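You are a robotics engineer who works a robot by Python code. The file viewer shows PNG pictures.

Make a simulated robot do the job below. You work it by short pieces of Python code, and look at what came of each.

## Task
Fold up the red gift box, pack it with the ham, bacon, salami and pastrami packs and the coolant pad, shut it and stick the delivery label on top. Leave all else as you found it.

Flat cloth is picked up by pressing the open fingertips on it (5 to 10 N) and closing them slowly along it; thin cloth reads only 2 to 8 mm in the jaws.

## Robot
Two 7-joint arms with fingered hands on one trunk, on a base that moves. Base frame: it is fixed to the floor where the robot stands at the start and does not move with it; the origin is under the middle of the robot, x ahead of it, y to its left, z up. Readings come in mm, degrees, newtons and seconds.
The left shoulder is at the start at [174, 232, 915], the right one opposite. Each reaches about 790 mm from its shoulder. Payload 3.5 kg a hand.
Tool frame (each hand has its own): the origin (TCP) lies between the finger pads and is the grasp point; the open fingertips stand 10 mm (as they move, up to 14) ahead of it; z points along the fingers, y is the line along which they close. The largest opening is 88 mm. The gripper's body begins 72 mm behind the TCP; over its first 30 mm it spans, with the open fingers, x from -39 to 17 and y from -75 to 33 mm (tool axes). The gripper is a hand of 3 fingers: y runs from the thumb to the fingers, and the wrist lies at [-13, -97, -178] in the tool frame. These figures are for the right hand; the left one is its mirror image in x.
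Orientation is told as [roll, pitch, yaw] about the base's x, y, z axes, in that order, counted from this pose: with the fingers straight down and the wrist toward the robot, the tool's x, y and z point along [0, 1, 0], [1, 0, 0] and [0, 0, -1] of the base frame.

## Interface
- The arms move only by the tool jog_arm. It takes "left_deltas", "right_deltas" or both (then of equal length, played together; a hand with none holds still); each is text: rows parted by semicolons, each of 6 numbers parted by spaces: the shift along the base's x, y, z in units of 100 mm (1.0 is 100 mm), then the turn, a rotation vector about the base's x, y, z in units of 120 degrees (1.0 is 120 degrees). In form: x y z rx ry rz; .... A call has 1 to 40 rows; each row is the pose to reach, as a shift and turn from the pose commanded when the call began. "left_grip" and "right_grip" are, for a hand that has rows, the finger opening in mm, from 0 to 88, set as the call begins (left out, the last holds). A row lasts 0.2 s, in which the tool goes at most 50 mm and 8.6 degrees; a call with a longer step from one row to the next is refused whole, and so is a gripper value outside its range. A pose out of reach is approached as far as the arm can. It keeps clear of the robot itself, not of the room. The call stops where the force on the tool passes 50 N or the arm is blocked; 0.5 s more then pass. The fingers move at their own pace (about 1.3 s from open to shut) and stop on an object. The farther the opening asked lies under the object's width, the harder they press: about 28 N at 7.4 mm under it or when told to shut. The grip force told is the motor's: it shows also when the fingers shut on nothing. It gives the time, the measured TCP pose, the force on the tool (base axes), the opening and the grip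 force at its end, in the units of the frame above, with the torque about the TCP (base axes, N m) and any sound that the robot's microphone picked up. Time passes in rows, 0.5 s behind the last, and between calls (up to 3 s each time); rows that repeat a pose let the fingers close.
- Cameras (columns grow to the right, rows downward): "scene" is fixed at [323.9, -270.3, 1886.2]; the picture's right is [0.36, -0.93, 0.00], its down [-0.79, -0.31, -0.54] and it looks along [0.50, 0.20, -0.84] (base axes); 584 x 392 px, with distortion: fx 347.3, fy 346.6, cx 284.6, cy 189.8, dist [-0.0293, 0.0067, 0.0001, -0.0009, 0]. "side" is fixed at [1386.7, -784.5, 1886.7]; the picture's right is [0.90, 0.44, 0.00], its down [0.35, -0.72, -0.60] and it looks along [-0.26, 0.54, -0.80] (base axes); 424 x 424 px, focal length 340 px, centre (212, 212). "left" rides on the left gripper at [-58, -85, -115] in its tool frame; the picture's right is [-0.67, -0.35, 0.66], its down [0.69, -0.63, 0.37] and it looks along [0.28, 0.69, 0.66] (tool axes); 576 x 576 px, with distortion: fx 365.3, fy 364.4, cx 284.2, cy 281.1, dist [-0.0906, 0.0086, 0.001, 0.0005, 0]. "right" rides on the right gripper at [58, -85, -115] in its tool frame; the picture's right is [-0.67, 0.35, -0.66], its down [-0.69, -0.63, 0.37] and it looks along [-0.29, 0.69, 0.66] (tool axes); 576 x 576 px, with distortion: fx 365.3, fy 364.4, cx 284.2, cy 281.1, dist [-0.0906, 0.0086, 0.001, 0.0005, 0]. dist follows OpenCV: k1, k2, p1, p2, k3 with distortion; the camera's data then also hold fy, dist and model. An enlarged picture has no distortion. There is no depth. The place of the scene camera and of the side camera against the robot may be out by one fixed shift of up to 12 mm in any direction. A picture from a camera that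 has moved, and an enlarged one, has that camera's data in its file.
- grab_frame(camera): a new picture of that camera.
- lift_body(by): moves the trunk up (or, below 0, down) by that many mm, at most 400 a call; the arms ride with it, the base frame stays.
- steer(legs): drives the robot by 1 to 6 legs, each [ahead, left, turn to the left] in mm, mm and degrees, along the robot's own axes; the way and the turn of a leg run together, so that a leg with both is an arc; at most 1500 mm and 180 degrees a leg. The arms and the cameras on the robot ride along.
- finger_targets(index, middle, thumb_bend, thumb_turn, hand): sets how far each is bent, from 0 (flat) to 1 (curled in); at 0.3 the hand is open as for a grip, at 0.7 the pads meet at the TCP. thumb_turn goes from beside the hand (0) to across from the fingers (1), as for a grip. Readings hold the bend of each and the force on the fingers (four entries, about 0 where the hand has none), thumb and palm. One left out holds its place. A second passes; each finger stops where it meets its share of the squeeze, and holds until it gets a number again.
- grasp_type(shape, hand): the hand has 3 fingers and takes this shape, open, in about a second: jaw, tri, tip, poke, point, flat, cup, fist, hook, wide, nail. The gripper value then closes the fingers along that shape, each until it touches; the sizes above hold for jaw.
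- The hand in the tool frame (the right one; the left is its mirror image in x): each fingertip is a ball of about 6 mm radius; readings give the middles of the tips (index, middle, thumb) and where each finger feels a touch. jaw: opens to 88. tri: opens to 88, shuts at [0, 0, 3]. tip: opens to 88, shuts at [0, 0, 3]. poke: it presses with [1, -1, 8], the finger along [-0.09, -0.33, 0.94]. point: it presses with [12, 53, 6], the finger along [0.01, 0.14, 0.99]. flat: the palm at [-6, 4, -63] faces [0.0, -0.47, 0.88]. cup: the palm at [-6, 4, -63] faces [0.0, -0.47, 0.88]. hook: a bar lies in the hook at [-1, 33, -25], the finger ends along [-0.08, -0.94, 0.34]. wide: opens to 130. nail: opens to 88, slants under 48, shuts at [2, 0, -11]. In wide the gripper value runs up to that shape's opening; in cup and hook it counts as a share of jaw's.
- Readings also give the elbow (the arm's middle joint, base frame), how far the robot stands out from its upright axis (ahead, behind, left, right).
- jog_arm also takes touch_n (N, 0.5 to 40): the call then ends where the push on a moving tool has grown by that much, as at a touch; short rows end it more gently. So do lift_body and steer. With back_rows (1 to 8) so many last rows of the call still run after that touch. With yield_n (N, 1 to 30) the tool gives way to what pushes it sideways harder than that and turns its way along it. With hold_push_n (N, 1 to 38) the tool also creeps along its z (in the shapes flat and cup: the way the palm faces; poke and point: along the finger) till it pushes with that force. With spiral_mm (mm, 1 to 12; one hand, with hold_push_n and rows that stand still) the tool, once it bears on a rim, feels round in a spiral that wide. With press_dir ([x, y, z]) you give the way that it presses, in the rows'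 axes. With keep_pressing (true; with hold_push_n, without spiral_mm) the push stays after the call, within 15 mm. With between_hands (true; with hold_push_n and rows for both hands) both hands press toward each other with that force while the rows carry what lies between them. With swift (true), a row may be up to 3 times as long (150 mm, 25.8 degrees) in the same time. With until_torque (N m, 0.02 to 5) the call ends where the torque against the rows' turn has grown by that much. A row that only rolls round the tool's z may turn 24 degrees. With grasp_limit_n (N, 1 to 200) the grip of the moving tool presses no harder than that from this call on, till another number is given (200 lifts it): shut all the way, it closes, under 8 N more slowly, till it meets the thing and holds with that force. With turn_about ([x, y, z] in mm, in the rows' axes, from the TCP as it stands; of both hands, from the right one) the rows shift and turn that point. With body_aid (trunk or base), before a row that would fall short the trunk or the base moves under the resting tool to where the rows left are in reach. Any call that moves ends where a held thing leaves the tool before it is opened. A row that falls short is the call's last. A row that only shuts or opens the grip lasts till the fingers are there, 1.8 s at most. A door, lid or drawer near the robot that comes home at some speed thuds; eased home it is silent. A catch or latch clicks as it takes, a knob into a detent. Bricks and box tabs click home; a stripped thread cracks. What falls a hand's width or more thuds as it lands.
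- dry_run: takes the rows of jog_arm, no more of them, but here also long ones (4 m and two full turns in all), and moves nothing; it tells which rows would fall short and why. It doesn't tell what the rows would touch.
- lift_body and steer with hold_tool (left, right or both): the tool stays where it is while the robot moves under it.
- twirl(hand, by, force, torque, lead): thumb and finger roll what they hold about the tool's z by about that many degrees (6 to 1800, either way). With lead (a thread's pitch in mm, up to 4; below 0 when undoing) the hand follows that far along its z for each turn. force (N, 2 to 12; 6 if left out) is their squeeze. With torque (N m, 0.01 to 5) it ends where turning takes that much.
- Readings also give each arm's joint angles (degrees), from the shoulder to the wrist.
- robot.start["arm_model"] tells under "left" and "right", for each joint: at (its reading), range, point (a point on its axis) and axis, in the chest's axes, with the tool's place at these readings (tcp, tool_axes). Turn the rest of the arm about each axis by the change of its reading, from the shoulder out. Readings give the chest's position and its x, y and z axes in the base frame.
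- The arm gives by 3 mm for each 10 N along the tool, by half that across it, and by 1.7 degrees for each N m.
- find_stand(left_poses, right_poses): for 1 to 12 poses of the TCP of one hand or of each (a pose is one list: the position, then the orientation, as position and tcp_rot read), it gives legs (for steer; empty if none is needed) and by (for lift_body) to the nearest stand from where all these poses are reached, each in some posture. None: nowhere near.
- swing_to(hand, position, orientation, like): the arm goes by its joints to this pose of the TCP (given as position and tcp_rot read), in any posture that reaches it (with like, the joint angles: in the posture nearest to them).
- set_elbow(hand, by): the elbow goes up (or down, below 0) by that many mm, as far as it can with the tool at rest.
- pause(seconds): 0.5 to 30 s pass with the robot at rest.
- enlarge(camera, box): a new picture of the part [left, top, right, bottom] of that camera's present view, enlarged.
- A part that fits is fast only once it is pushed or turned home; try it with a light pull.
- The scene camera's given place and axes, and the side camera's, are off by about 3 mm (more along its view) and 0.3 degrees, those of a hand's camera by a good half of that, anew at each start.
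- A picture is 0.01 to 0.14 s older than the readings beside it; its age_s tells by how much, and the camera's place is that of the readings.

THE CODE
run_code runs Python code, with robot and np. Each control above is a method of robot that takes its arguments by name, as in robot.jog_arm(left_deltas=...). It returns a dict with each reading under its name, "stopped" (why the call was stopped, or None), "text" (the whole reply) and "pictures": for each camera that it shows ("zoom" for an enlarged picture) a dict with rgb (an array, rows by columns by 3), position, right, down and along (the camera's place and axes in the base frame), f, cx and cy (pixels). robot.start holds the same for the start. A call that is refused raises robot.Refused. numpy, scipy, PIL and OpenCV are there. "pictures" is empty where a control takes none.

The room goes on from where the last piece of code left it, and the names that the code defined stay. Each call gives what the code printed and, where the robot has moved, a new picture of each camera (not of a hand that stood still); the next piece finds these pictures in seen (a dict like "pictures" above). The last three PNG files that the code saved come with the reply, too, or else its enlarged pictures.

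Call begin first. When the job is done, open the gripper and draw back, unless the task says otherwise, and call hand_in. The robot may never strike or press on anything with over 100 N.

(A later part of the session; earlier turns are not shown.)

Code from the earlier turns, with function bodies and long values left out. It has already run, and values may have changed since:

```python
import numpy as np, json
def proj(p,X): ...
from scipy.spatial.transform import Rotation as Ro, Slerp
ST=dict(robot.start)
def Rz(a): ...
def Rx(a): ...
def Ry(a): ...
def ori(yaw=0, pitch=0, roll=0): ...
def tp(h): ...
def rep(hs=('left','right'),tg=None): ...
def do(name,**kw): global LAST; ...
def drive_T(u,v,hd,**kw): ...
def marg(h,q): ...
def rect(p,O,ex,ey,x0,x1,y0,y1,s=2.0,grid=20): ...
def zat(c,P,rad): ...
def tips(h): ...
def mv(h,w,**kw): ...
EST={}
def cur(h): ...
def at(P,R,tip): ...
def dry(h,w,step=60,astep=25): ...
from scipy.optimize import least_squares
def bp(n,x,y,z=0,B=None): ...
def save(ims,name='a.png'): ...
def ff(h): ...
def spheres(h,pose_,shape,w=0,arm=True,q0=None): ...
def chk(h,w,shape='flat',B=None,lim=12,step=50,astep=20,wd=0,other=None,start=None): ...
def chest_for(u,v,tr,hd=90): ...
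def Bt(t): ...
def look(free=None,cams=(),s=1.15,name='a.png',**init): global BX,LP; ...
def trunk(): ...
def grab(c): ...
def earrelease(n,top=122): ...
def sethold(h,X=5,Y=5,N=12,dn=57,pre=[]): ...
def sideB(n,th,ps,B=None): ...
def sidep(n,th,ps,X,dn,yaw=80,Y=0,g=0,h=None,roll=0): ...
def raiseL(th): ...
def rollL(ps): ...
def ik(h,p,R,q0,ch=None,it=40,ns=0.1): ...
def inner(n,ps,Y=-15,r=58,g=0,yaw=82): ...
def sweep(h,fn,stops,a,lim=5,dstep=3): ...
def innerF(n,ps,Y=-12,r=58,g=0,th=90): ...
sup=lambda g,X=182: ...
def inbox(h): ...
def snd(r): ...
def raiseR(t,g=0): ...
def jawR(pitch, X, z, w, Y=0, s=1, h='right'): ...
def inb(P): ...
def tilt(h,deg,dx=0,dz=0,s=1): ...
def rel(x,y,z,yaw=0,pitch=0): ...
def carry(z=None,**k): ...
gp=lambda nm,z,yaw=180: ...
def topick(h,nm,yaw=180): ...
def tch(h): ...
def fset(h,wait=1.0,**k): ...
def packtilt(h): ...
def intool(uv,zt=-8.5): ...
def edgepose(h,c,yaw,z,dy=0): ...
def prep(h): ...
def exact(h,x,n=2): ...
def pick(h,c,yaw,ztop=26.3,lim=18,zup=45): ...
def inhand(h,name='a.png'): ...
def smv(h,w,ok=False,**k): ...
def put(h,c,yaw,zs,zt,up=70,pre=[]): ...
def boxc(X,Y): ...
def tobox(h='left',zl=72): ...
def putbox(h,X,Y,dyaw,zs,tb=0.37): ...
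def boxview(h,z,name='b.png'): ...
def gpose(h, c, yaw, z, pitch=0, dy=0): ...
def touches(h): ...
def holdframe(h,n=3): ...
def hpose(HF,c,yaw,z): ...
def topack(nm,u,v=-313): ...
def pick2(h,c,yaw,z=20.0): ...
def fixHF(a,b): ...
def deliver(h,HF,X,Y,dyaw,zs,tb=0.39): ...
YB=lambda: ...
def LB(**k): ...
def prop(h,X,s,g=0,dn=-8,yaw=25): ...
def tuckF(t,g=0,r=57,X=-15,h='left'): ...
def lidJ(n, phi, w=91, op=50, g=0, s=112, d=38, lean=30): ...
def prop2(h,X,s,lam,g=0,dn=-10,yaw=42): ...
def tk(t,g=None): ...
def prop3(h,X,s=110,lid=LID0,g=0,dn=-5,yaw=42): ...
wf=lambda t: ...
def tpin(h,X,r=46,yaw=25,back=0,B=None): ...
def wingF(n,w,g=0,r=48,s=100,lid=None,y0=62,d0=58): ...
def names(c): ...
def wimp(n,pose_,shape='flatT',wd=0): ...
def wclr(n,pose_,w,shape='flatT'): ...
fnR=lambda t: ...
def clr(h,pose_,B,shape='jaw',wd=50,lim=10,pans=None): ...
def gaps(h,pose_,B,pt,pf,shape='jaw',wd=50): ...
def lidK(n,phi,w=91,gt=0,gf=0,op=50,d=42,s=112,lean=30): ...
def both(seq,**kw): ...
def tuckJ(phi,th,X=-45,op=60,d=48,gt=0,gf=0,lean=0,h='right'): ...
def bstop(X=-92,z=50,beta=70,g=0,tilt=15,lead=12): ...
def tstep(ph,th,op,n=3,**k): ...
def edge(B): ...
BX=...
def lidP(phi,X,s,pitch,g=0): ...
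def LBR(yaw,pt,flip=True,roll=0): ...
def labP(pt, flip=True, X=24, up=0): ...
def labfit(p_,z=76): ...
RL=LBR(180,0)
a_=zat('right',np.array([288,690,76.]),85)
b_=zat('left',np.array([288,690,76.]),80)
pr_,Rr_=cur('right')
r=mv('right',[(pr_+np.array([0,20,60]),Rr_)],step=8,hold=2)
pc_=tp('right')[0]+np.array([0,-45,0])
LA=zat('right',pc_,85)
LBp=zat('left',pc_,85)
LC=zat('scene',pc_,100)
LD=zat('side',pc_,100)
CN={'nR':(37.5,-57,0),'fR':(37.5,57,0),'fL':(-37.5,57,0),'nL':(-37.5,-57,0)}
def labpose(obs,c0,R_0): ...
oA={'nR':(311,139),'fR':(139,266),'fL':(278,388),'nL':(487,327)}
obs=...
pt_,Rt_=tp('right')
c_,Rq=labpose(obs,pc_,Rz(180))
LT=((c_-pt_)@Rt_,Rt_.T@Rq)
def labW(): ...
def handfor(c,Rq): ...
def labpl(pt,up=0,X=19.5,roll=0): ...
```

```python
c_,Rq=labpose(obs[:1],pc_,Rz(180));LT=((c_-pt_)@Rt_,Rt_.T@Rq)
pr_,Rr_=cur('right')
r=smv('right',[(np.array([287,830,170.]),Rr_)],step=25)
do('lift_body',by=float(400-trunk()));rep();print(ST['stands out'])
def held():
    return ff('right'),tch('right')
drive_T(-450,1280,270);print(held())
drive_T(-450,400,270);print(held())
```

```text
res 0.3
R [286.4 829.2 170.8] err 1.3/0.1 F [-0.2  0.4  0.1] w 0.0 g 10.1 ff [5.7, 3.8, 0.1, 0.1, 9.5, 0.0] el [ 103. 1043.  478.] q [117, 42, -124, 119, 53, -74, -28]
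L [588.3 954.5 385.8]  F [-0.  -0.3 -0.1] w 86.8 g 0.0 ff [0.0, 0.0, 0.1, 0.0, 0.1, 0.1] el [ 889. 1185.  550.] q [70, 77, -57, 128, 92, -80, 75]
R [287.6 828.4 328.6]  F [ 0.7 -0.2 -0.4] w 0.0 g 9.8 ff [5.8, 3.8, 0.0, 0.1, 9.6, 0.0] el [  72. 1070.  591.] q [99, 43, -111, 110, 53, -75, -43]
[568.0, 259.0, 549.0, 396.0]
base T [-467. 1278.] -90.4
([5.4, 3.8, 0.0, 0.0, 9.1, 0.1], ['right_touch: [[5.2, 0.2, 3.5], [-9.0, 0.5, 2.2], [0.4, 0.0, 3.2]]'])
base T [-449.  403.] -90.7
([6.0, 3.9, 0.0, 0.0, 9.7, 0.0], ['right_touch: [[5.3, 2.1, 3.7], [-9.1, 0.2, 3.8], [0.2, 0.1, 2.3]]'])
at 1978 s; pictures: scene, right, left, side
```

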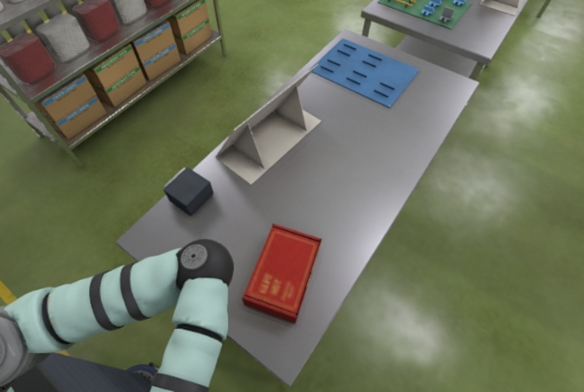

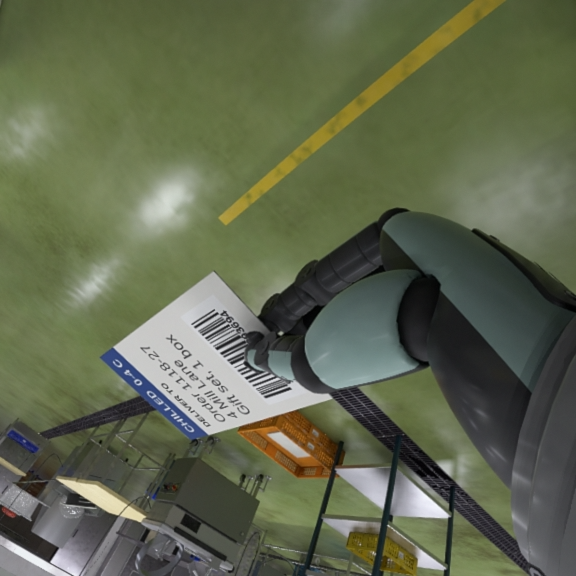

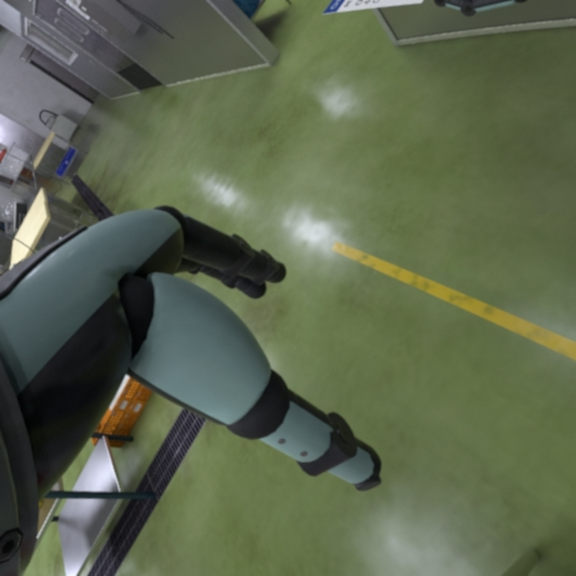

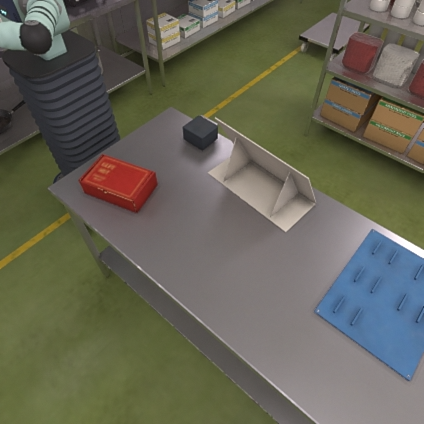

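```python
drive_T(-450,-520,270)
drive_T(-380,-560,0)
drive_T(150,-560,90);print(held())
def pressL(X,Y,z,yaw=-60,pitch=0):
    return at(bp('base',X,Y,z),ori(YB()+yaw,pitch),np.array([0,0,9.3]))
po=labpl(16);Do,_,_=spheres('right',po,'jaw',0,arm=False)
for yw,pi_ in ((-60,0),(-75,15),(-90,20)):
    pl_=pressL(19.5,30,85,yw,pi_);Dl,_,_=spheres('left',pl_,'jaw',0,arm=False)
    O_=np.vstack(list(Do.values()));S_=np.vstack(list(Dl.values()));print(yw,pi_,(np.linalg.norm(S_[:,None,:3]-O_[None,:,:3],axis=2)-S_[:,None,3]-O_[None,:,3]).min().round())
pl_=pressL(19.5,30,85,-70,15)
for (u_,v_,tr_,hd_) in ((250,-420,230,90),(250,-450,230,90),(300,-420,230,95),(330,-430,230,105),(250,-420,300,90)):
    ch_=chest_for(u_,v_,tr_,hd_);q_,e_,_=ik('right',*po,ST['right_joint angles'],ch_);q2_,e2_,_=ik('left',*pl_,ST['left_joint angles'],ch_)
    print(u_,v_,tr_,hd_,q_.round(),round(e_),int(marg('right',q_).min()),q2_.round(),round(e2_),int(marg('left',q2_).min()))
```

```text
base T [-454. -555.] -90.2
base T [-380. -558.] -0.5
base T [ 143. -564.] 88.5
([5.4, 4.9, 0.0, 0.0, 10.4, 0.0], ['right_touch: [[6.1, 1.1, 3.1], [-8.4, -0.9, 3.1], [-0.9, -0.3, 3.0]]'])
-60 0 19.0
-75 15 53.0
-90 20 51.0
250 -420 230 90 [ 99.  38. -97.  98.  78. -69. -85.] 0 46 [ 73.  29. -53.  64.  91. -49.  -3.] 0 52
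250 -450 230 90 [ 99.  36. -96.  90.  80. -66. -92.] 0 50 [ 75.  23. -47.  50.  96. -52. -15.] 0 45
300 -420 230 95 [ 99.  36. -96.  97.  79. -73. -79.] 0 47 [ 73.  26. -49.  58.  97. -53. -14.] 0 48
330 -430 230 105 [ 98.  44. -97. 101.  79. -76. -72.] 0 42 [ 86.   3. -35.  18. 106. -61. -43.] 0 15
250 -420 300 90 [ 88.  31. -99.  87.  69. -62. -88.] 0 48 [ 67.  19. -52.  44.  98. -43. -25.] 0 41
at 1996 s; pictures: scene, right, left, side
```

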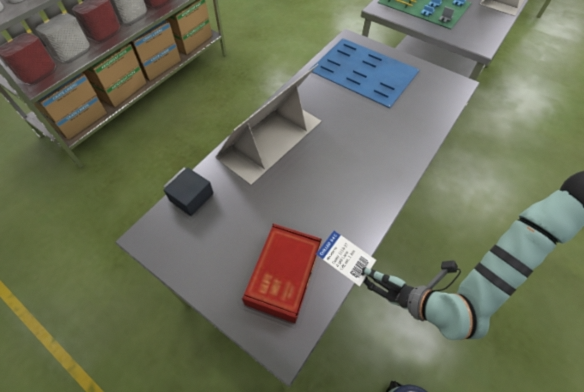

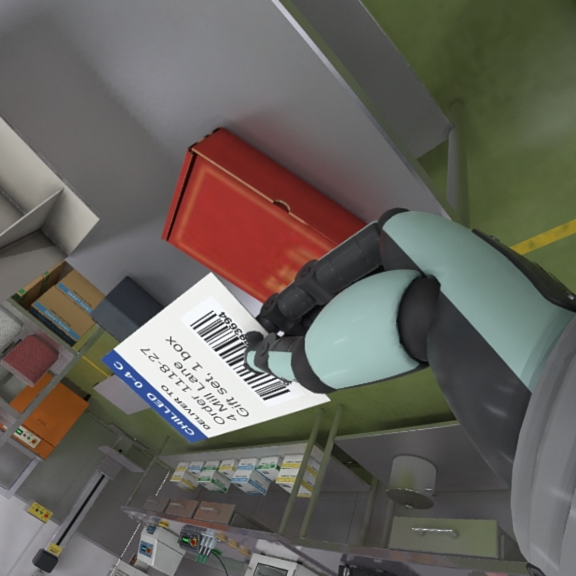

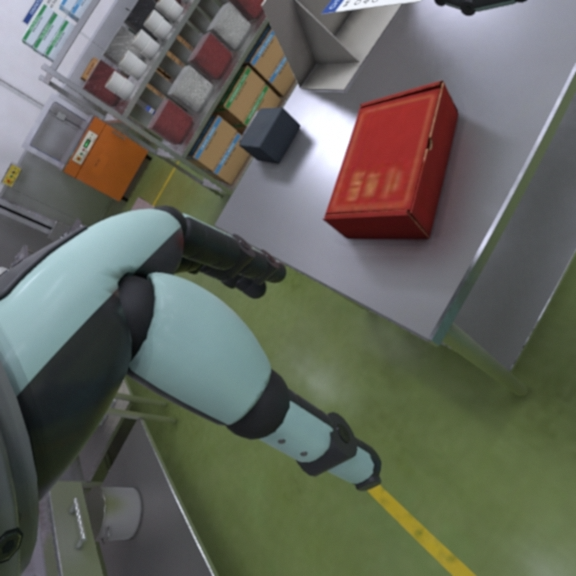

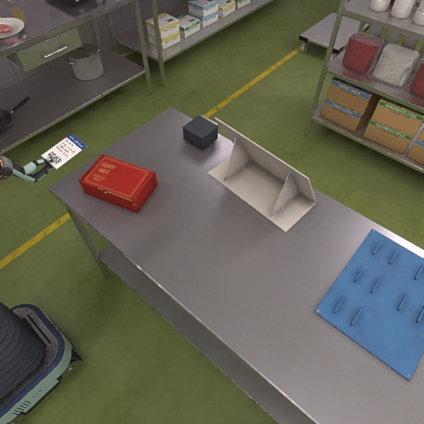

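```python
drive_T(250,-425,90)
do('lift_body',by=float(240-trunk()));rep()
po=labpl(16,up=40)
chk('right',[po],'jaw',wd=0);assert dry('right',[po,labpl(16)])
r=smv('right',[po],hold=1)
pl_=pressL(-110,30,190,-70,15)
chk('left',[pl_],'jaw',wd=40);assert dry('left',[pl_,pressL(19.5,30,140,-70,15),pressL(19.5,30,80,-70,15)])
r=smv('left',[pl_],lg=0,hold=3)
do('pause',seconds=0.6)
look('u v yaw',cams=['left','right'])
pc_=labW()[0];LA=zat('right',pc_,85);save([LA['rgb']],'c.png');print({k:proj(LA,labW()[0]+labW()[1]@np.array(v))[0].round().tolist() for k,v in CN.items()})
```

```text
base T [ 252. -422.] 89.9
L [ 61.1   5.4 229.6]  F [ 0.5 -0.7  0.5] w 86.8 g 0.0 ff [0.0, 0.0, 0.1, 0.1, 0.0, 0.1] el [-242. -202.  392.] q [76, 83, -54, 136, 95, -82, 80]
R [364.3 131.3 173. ]  F [-0.1 -0.2  0.9] w 0.0 g 9.7 ff [5.6, 4.5, 0.0, 0.0, 9.9, 0.0] el [615. -81. 383.] q [94, 50, -96, 120, 56, -91, -46]
chk right n 2 ik 0 marg 34 q6 -78..-72 
dry right 3 every row is in reach
R [275.7 161.5 144.3] err 2.6/0.4 F [-0.   0.1  0.7] w 0.0 g 10.1 ff [5.8, 4.3, 0.1, 0.0, 10.1, 0.0] el [555. -61. 390.] q [99, 39, -93, 98, 81, -71, -87]
chk left n 5 ik 0 marg 17 q6 -74..-59 
dry left 8 every row is in reach
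L [125.9 197.3 199.9] err 1.7/0.1 F [ 0.1 -0.1  0.5] w 37.2 g 0.1 ff [0.0, 0.0, 0.0, 0.1, 0.0, 0.1] el [-156. -112.  300.] q [70, 53, -47, 84, 107, -59, -1]
fit {'u': 242.7, 'v': 197.4, 'yaw': 377.1} med 2.46
{'nR': [329.0, 118.0], 'fR': [153.0, 243.0], 'fL': [290.0, 365.0], 'nL': [504.0, 306.0]}
at 2009 s; pictures: scene, right, left, side, a.png, b.png, c.png
```

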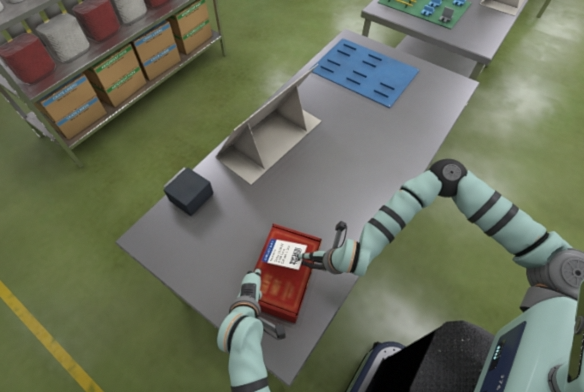

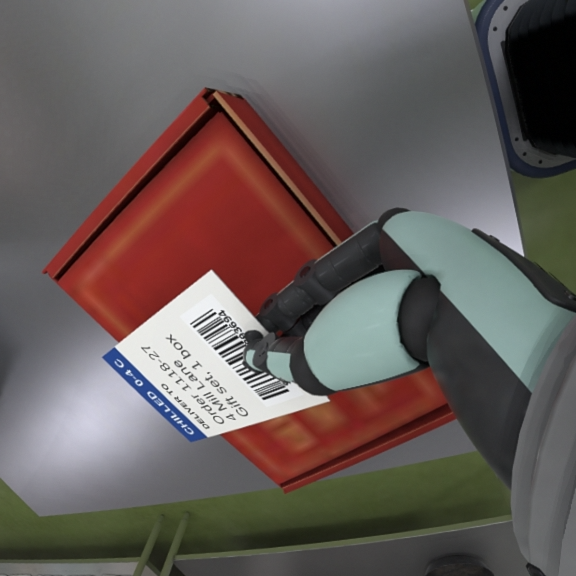

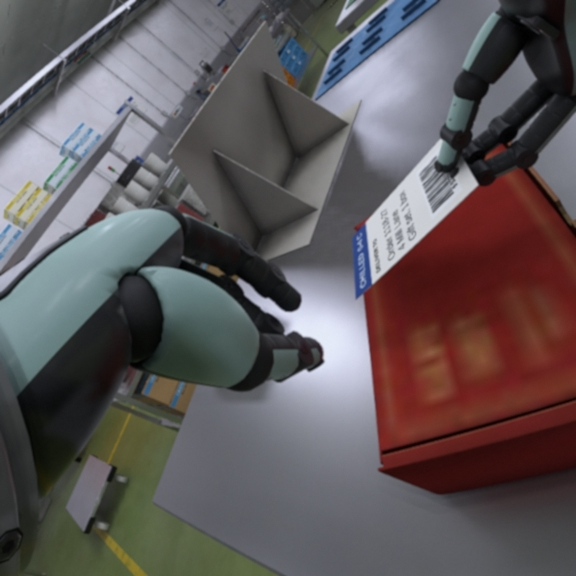

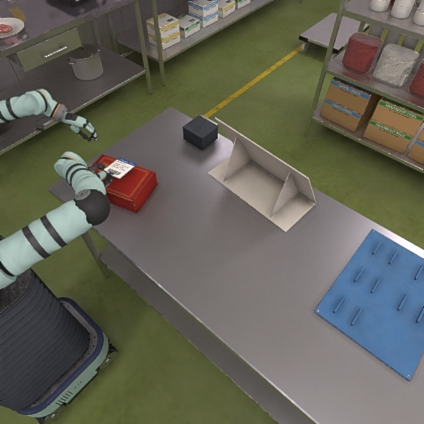

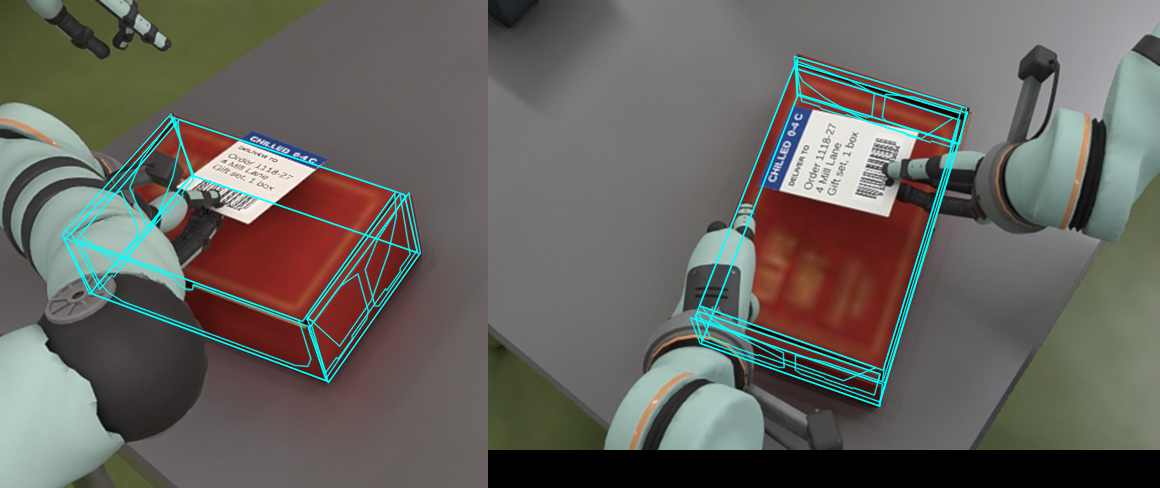

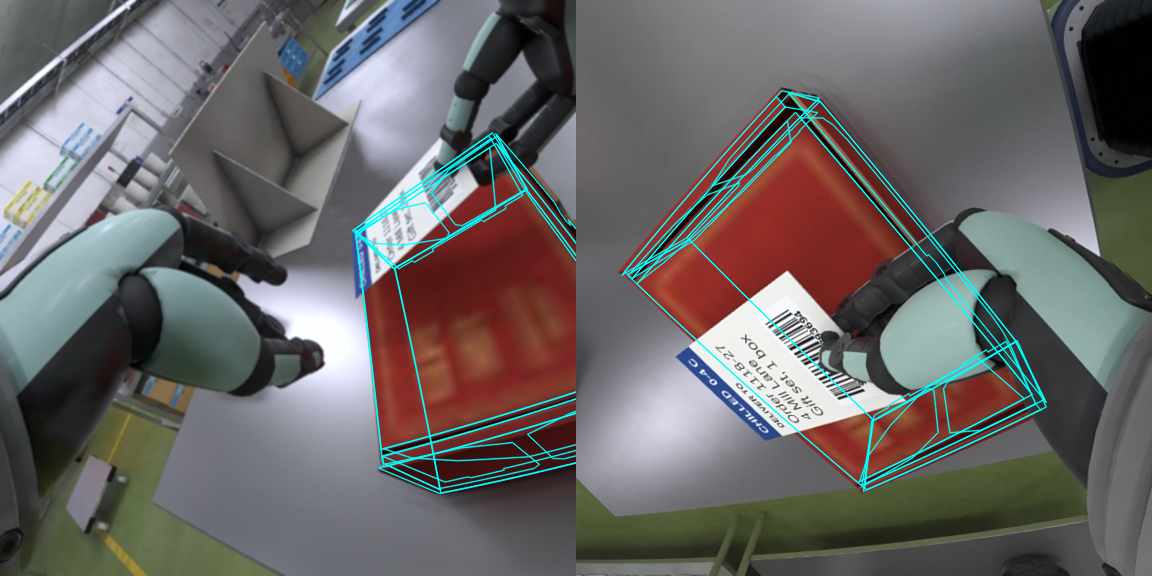

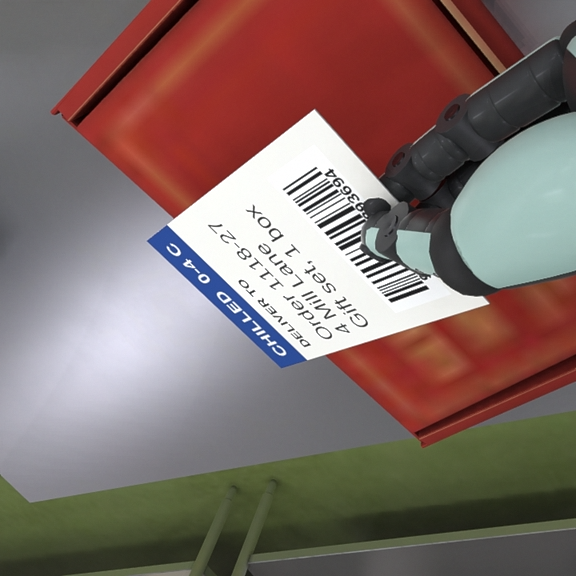

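```python
BX.update(u=242.4,v=198.2,yaw=376.6)
pt_,Rt_=tp('right');c0_,Rq0=labW()
c_,Rq=labpose([(LA,{'nR':(315,109),'fR':(147,241),'fL':(282,368),'nL':(491,304)},1)],c0_,Rq0)
LT=((c_-pt_)@Rt_,Rt_.T@Rq);print(LT[0].round(1),LT[1].round(3).tolist(),inb(np.array([c_+Rq@np.array(v) for v in CN.values()])).round(1))
do('pause',seconds=2);rep();print(ST['left_fingertips'],ST['left_bend'])
for pt in (14,15,16,17):
    po=labpl(pt);print(pt,po[0].round(),clr('right',po,BX,wd=0,lim=14),'|open',clr('right',po,BX,wd=12,lim=14))
```

```text
res 0.1
[ 2.2 -7.1 50.8] [[0.994, -0.008, 0.106], [0.105, -0.098, -0.99], [0.019, 0.995, -0.096]] [[ 59.7 -51.2 146. ]
 [ 58.8  58.7 116. ]
 [-16.2  59.  119.2]
 [-15.2 -51.  149.2]]
L [125.7 197.1 200. ]  F [-0.5  0.6 -0.3] w 0.0 g 27.4 ff [0.0, 0.0, 0.1, 0.0, 0.1, 0.0] el [-156. -112.  300.] q [70, 53, -47, 84, 107, -59, -1]
R [274.4 159.6 143.9]  F [ 0.3  0.9 -0.1] w 0.0 g 10.2 ff [5.8, 4.4, 0.0, 0.1, 10.0, 0.1] el [555. -61. 390.] q [99, 39, -93, 98, 81, -71, -87]
[[-5.8, 1.6, 2.4], [10.0, 0.2, 2.1], [0.9, 6.2, -0.4]] [0.72, 0.72, 0.7, 1.0]
14 [273. 156. 102.] middle-front 2.4 middle-lid 6.3 middle-tuck 6.3 index-front 6.8 index-lid 10.4 index-tuck 10.5 |open middle-front 0.2 middle-lid 3.4 middle-tuck 3.4 index-front 4.6 index-lid 6.9 index-tuck 7.2
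15 [273. 157. 104.] middle-front 4.8 middle-lid 8.5 middle-tuck 8.5 index-front 9.2 index-lid 12.8 index-tuck 12.8 |open middle-front 2.5 middle-lid 5.7 middle-tuck 5.7 index-front 6.9 index-lid 8.7 index-tuck 9.6
16 [272. 157. 106.] middle-front 7.2 middle-lid 10.8 middle-tuck 10.8 index-front 11.6 |open middle-front 4.9 middle-lid 7.8 middle-tuck 8.1 index-front 9.3 index-lid 10.6 index-tuck 11.9
17 [272. 158. 108.] middle-front 9.7 middle-lid 13.1 middle-tuck 13.1 |open middle-front 7.3 middle-lid 9.6 middle-tuck 10.4 index-front 11.7 index-lid 12.4
at 2011 s; pictures: scene, left, side
```

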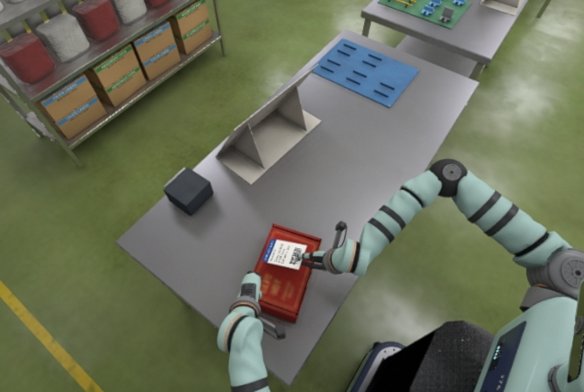

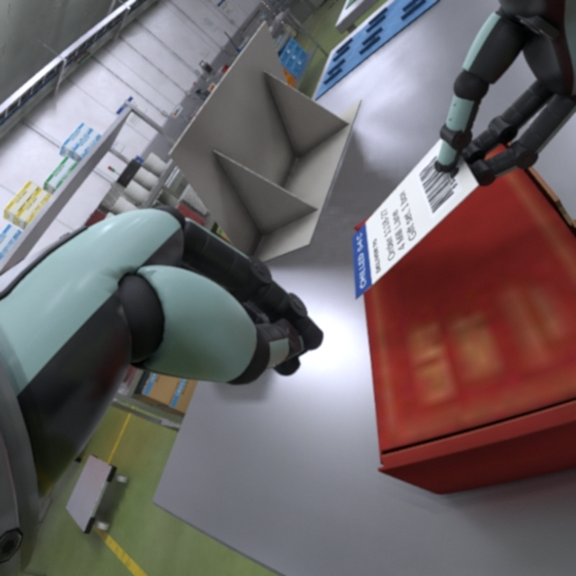

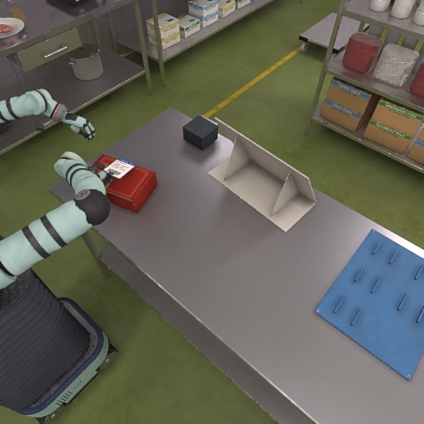

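```python
r=smv('left',[pressL(-60,45,150,-70,15)],lg=8,hold=2)
r=smv('right',[labpl(15,up=14)],step=10,hold=2);do('pause',seconds=0.5)
print(inb(np.array([labW()[0]+labW()[1]@np.array(v) for v in CN.values()])).round(1))
for up_ in (7,2.5):
    r=smv('right',[labpl(15,up=up_)],step=3,hold=2,touch_n=3,ok=True);print(snd(r))
    print(inb(np.array([labW()[0]+labW()[1]@np.array(v) for v in CN.values()])).round(1))
do('pause',seconds=0.6)
pc_=labW()[0];LA=zat('right',pc_,85);LBp=zat('left',pc_,90);save([LA['rgb'],LBp['rgb']],'a.png');print({k:proj(LA,labW()[0]+labW()[1]@np.array(v))[0].round().tolist() for k,v in CN.items()})
print(ST['left_fingertips'])
```

```text
L [169.  224.4 163.3] err 3.4/0.3 F [0.5 0.5 0. ] w 5.9 g 0.0 ff [0.1, 0.0, 0.0, 0.0, 0.1, 0.0] el [-110.  -89.  278.] q [71, 42, -49, 73, 101, -56, -4]
R [269.9 160.3 117.6] err 4.3/0.2 F [-0.1  0.3  0.9] w 0.0 g 9.6 ff [6.4, 4.5, 0.0, 0.0, 10.8, 0.0] el [541. -59. 381.] q [97, 35, -95, 96, 78, -72, -84]
[[ 55.5 -49.  121.4]
 [ 55.1  61.1  92. ]
 [-19.9  60.9  92. ]
 [-19.5 -49.2 121.5]]
R [273.3 156.3 110.1] err 1.5/0.2 F [ 0.6 -0.4 -0.9] w 0.0 g 9.7 ff [6.2, 4.1, 0.0, 0.1, 10.4, 0.0] el [544. -57. 373.] q [96, 36, -96, 97, 76, -72, -84]
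[]
[[ 57.6 -53.8 113.9]
 [ 57.2  56.3  84.5]
 [-17.8  56.1  84.5]
 [-17.4 -54.  114. ]]
R [272.2 156.4 107.1] err 0.8/0.2 F [-0.  -0.3 -0.3] w 0.0 g 9.6 ff [6.3, 4.1, 0.0, 0.1, 10.4, 0.1] el [542. -59. 370.] q [96, 35, -96, 97, 76, -72, -84]
[]
[[ 56.5 -53.4 110.9]
 [ 56.1  56.8  81.5]
 [-18.9  56.6  81.5]
 [-18.5 -53.6 111. ]]
{'nR': [324.0, 112.0], 'fR': [160.0, 245.0], 'fL': [295.0, 371.0], 'nL': [502.0, 306.0]}
[[-5.5, 9.7, 3.7], [8.9, 9.9, 2.9], [-0.7, -11.1, 3.6]]
at 2017 s; pictures: scene, right, left, side, a.png
```

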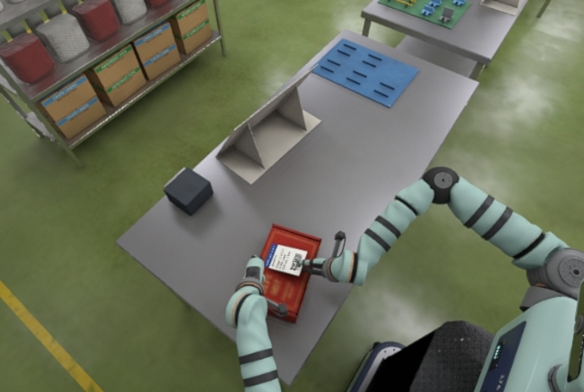

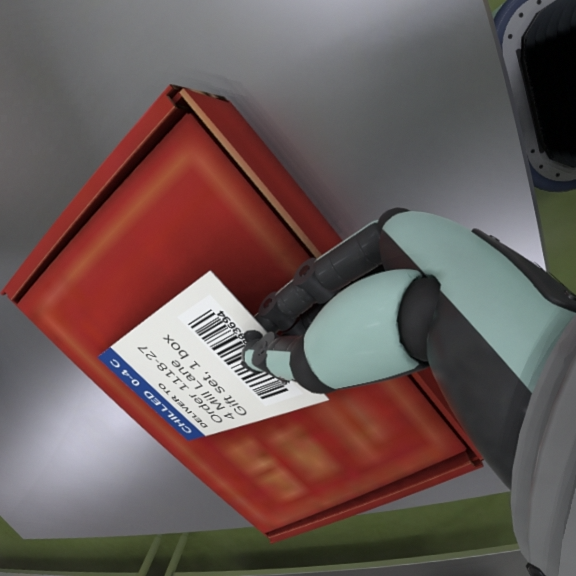

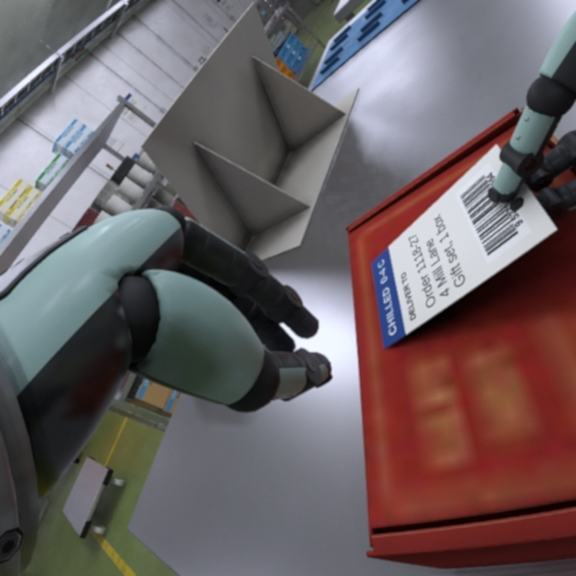

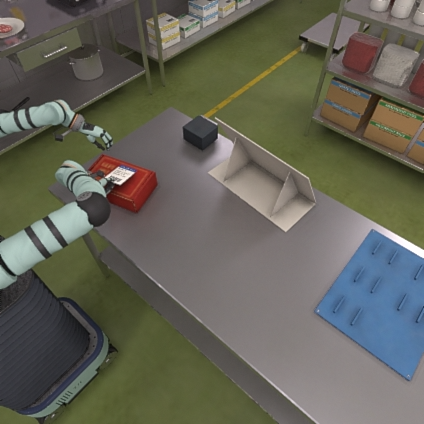

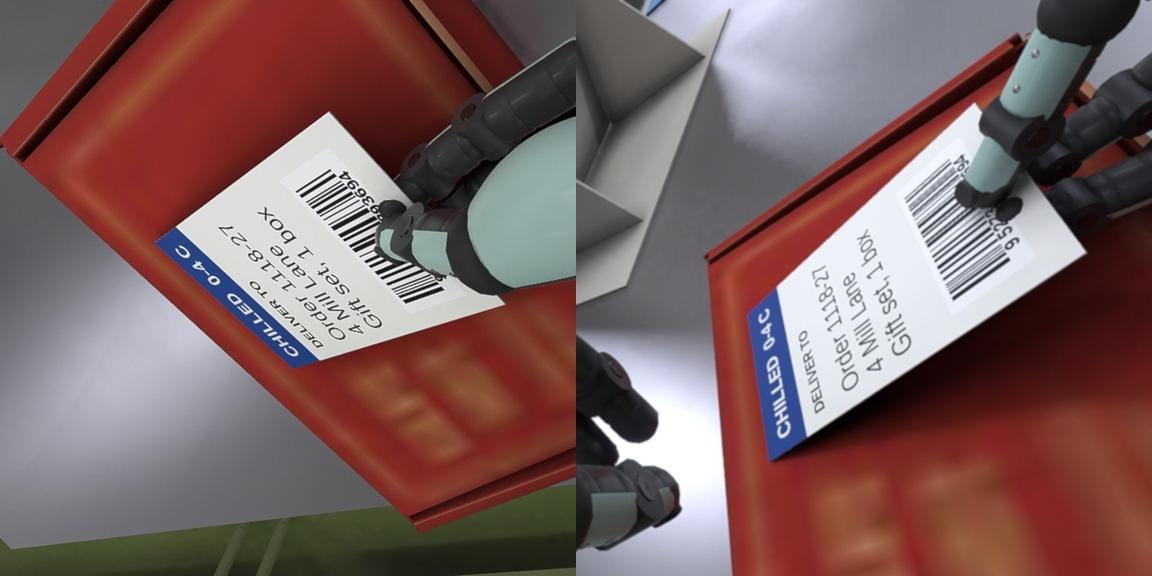

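```python
pt_,Rt_=tp('right');c0_,Rq0=labW()
c_,Rq=labpose([(LA,{'nR':(329,112),'fR':(155,243),'fL':(293,368),'nL':(505,304)},1)],c0_,Rq0)
LT=((c_-pt_)@Rt_,Rt_.T@Rq);print(inb(np.array([c_+Rq@np.array(v) for v in CN.values()])).round(1))
def boxtop(p_,z=80,s=2.6): 
    Rb=Rz(BX['yaw']);return rect(p_,[BX['u'],BX['v'],z],Rb[:,0],-Rb[:,1],-140,140,-100,100,s,20)
save([boxtop(grab('right'),s=2),boxtop(zat('scene',bp('base',0,0,80),150),s=2)],'a.png')
```

```text
res 0.1
[[ 56.  -55.1 112. ]
 [ 58.   55.3  83.8]
 [-17.   56.1  81.7]
 [-18.9 -54.3 110. ]]
at 2017 s; pictures: a.png
```

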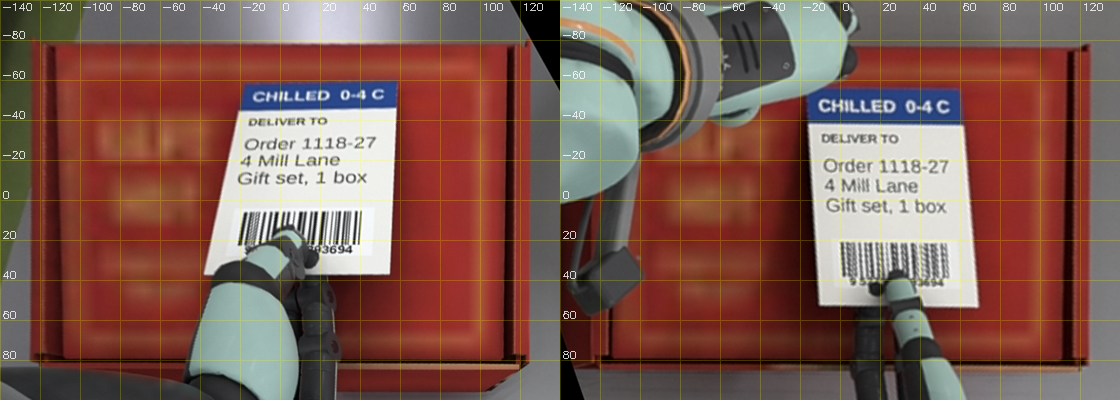

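```python
def pressL(X,Y,z,yaw=-70,pitch=10):
    # z: height of the thumb tip's underside (table frame)
    P=bp('base',X,Y,0);P[2]=z+6.3;return at(P,ori(YB()+yaw,pitch),np.array([-0.5,-11,3.4]))
Do,_,_=spheres('right',cur('right'),'jaw',0)
w_=[pressL(12,45,125),pressL(12,45,94)]
chk('left',w_,'jaw',wd=8,other=Do,lim=25)
r=smv('left',w_[:1],step=20,hold=1);r=smv('left',w_[1:],step=8,hold=2);print(inb(tips('left')).round(1))
r=mv('left',(None,None),hold=10,hold_push_n=2,keep_pressing=True,press_dir=[0,0,-1]);print(inb(tips('left')).round(1),snd(r));rep()
LA=zat('right',pc_,85);LBp=zat('scene',pc_,110);save([LA['rgb'],LBp['rgb']],'a.png')
```

```text
chk left n 3 ik 0 marg 44 q6 -57..-55 thumb-lid 14@2; middle-lid 17@2; index-lid 18@2; middle-back 21@2
L [249.2 251.  135.2] err 1.4/0.2 F [-0.3  0.1  0. ] w 6.0 g 0.1 ff [0.0, 0.0, 0.1, 0.0, 0.0, 0.1] el [-17. -62. 289.] q [79, 26, -53, 52, 98, -57, -5]
L [249.8 249.6 106.8] err 2.3/0.1 F [-0.6 -0.1 -0.4] w 6.0 g 0.1 ff [0.0, 0.0, 0.0, 0.0, 0.1, 0.0] el [-12. -66. 276.] q [77, 24, -53, 50, 97, -54, -8]
[[ 33.2  45.4 104.9]
 [ 28.4  59.  105.7]
 [ 12.3  42.9 101.3]]
L [249.2 250.6  96.7] err 9.3/0.1 F [ 0.3 -0.4  0.7] w 6.0 g 0.0 ff [0.0, 0.1, 0.0, 0.0, 0.1, 0.0] el [ -8. -63. 270.] q [76, 23, -53, 49, 97, -54, -10]
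[[33.  46.5 94.8]
 [28.1 60.1 95.6]
 [12.  44.1 91.2]] []
L [249.2 250.6  96.7]  F [ 0.3 -0.4  0.7] w 6.0 g 0.0 ff [0.0, 0.1, 0.0, 0.0, 0.1, 0.0] el [ -8. -63. 270.] q [76, 23, -53, 49, 97, -54, -10]
R [272.5 156.9 108.5]  F [ 0.1 -0.1  0.8] w 0.0 g 9.7 ff [6.4, 3.9, 0.0, 0.0, 10.3, 0.0] el [544. -56. 372.] q [96, 35, -96, 97, 76, -72, -84]
at 2023 s; pictures: scene, left, side, a.png
```

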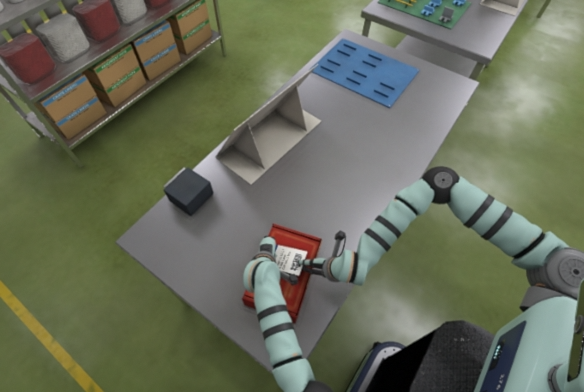

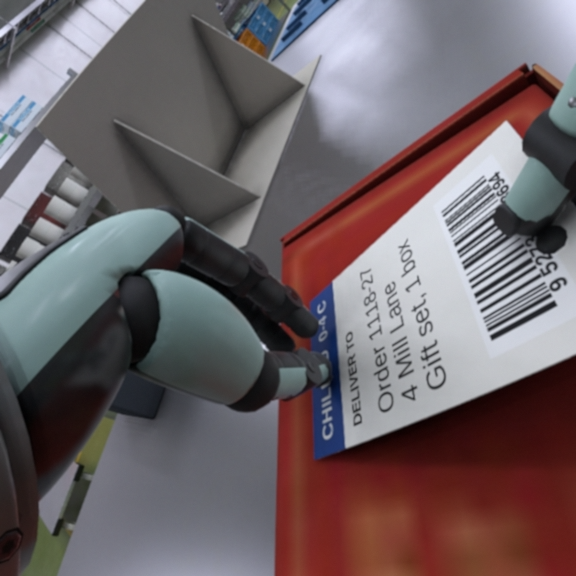

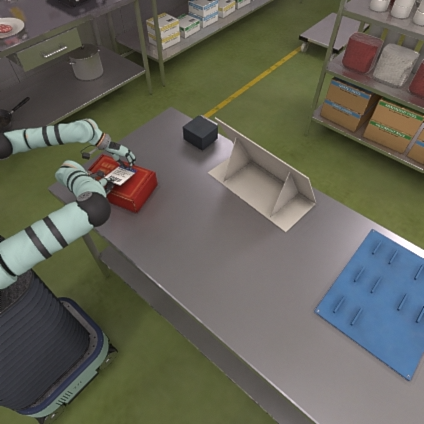

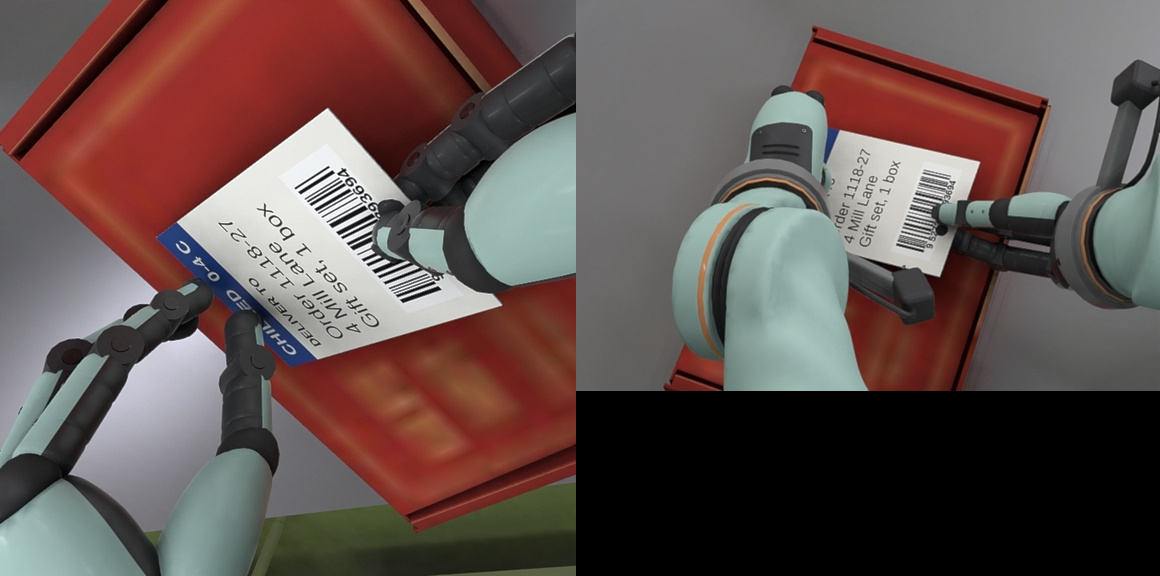

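```python
r=mv('left',(None,None),hold=8,hold_push_n=2,keep_pressing=True,press_dir=[0,0,-1]);print(inb(tips('left')).round(1),snd(r),tch('left'));rep()
LA=zat('right',pc_,85);LBp=zat('left',pc_,80);save([LA['rgb'],LBp['rgb']],'a.png')
```

```text
L [248.1 250.2  95.9] err 1.4/0.0 F [0.1 0.4 3.1] w 7.2 g 0.1 ff [0.0, 0.0, 0.0, 0.0, 3.2, 0.0] el [ -8. -66. 267.] q [76, 23, -53, 49, 97, -54, -10]
[[31.8 46.5 94. ]
 [26.9 60.  94.8]
 [11.2 44.7 92. ]] [] ['left_touch: [-, -, [-3.6, -12.8, 10.6]]']
L [248.1 250.2  95.9]  F [0.1 0.4 3.1] w 7.2 g 0.1 ff [0.0, 0.0, 0.0, 0.0, 3.2, 0.0] el [ -8. -66. 267.] q [76, 23, -53, 49, 97, -54, -10]
R [272.7 156.7 108.6]  F [ 0.5 -0.3 -0.4] w 0.0 g 10.1 ff [5.3, 4.9, 0.0, 0.1, 9.7, 0.0] el [544. -56. 372.] q [96, 35, -96, 97, 76, -72, -84]
at 2025 s; pictures: scene, side, a.png
```

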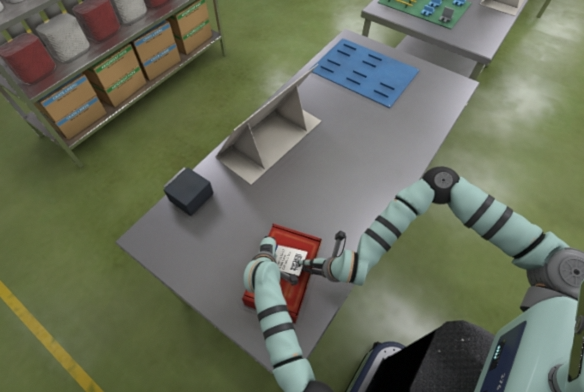

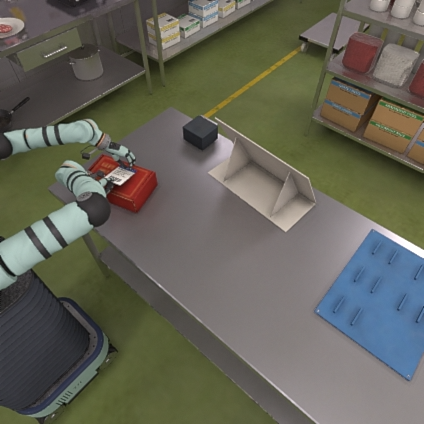

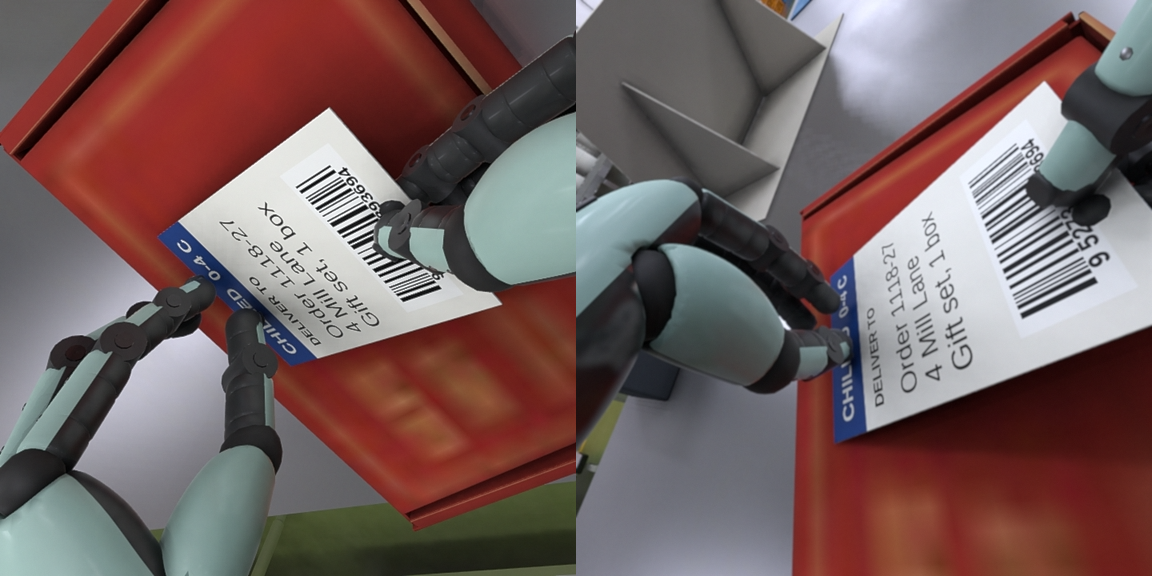

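```python
Yb_=Rz(BX['yaw'])[:,1];pr_,Rr_=tp('right');EST.pop('right',None)
r=mv('right',[(pr_,Rr_)],hold=5,rg=11);print(snd(r));do('pause',seconds=1.0);rep()
P1=zat('left',pc_,80)
for k_ in range(3):
    r=mv('right',[(pr_-Yb_*26,Rr_)],step=3,hold=2);print(snd(r))
    if not r['stopped']: break
do('pause',seconds=1.5);rep();print(inb(tips('left')).round(1))
LA=zat('right',pc_,85);LBp=zat('left',pc_,80);save([LA['rgb'],LBp['rgb']],'a.png');save([P1['rgb']],'b.png')
```

```text
R [272.1 155.8 109.9] err 1.7/0.4 F [-0.7  2.   7.2] w 10.8 g 0.1 ff [0.2, 8.0, 0.0, 0.1, 0.1, 0.1] el [542. -53. 372.] q [96, 36, -96, 97, 77, -72, -84]
[]
L [249.1 248.7  96.8]  F [-0.9  0.7  2.2] w 4.9 g 0.0 ff [0.1, 0.0, 0.0, 0.1, 2.4, 0.0] el [ -8. -66. 267.] q [76, 23, -53, 49, 97, -54, -10]
R [272.3 155.9 110. ]  F [0.9 1.8 8.6] w 10.9 g 0.1 ff [0.4, 8.5, 0.0, 0.0, 0.0, 0.0] el [542. -53. 372.] q [96, 36, -96, 97, 76, -72, -84]
R [282.5 130.6 107.9] err 2.8/0.1 F [0.2 0.9 2. ] w 10.9 g 0.1 ff [0.1, 1.3, 0.0, 0.0, 0.0, 0.0] el [556. -58. 376.] q [96, 38, -96, 104, 74, -75, -78]
[]
L [249.4 248.7  92.2]  F [0.1 0.4 2.2] w 7.3 g 0.1 ff [0.0, 0.1, 0.0, 0.0, 2.6, 0.0] el [ -4. -67. 267.] q [76, 22, -52, 48, 97, -53, -11]
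R [282.4 130.3 107.7]  F [ 1.  -0.2  0.2] w 10.7 g 0.0 ff [0.0, 0.1, 0.0, 0.0, 0.0, 0.0] el [553. -61. 374.] q [96, 38, -96, 104, 74, -75, -78]
[[32.6 44.7 90.2]
 [27.7 58.3 91.1]
 [12.7 43.5 88.5]]
at 2033 s; pictures: scene, right, left, side, a.png, b.png
```

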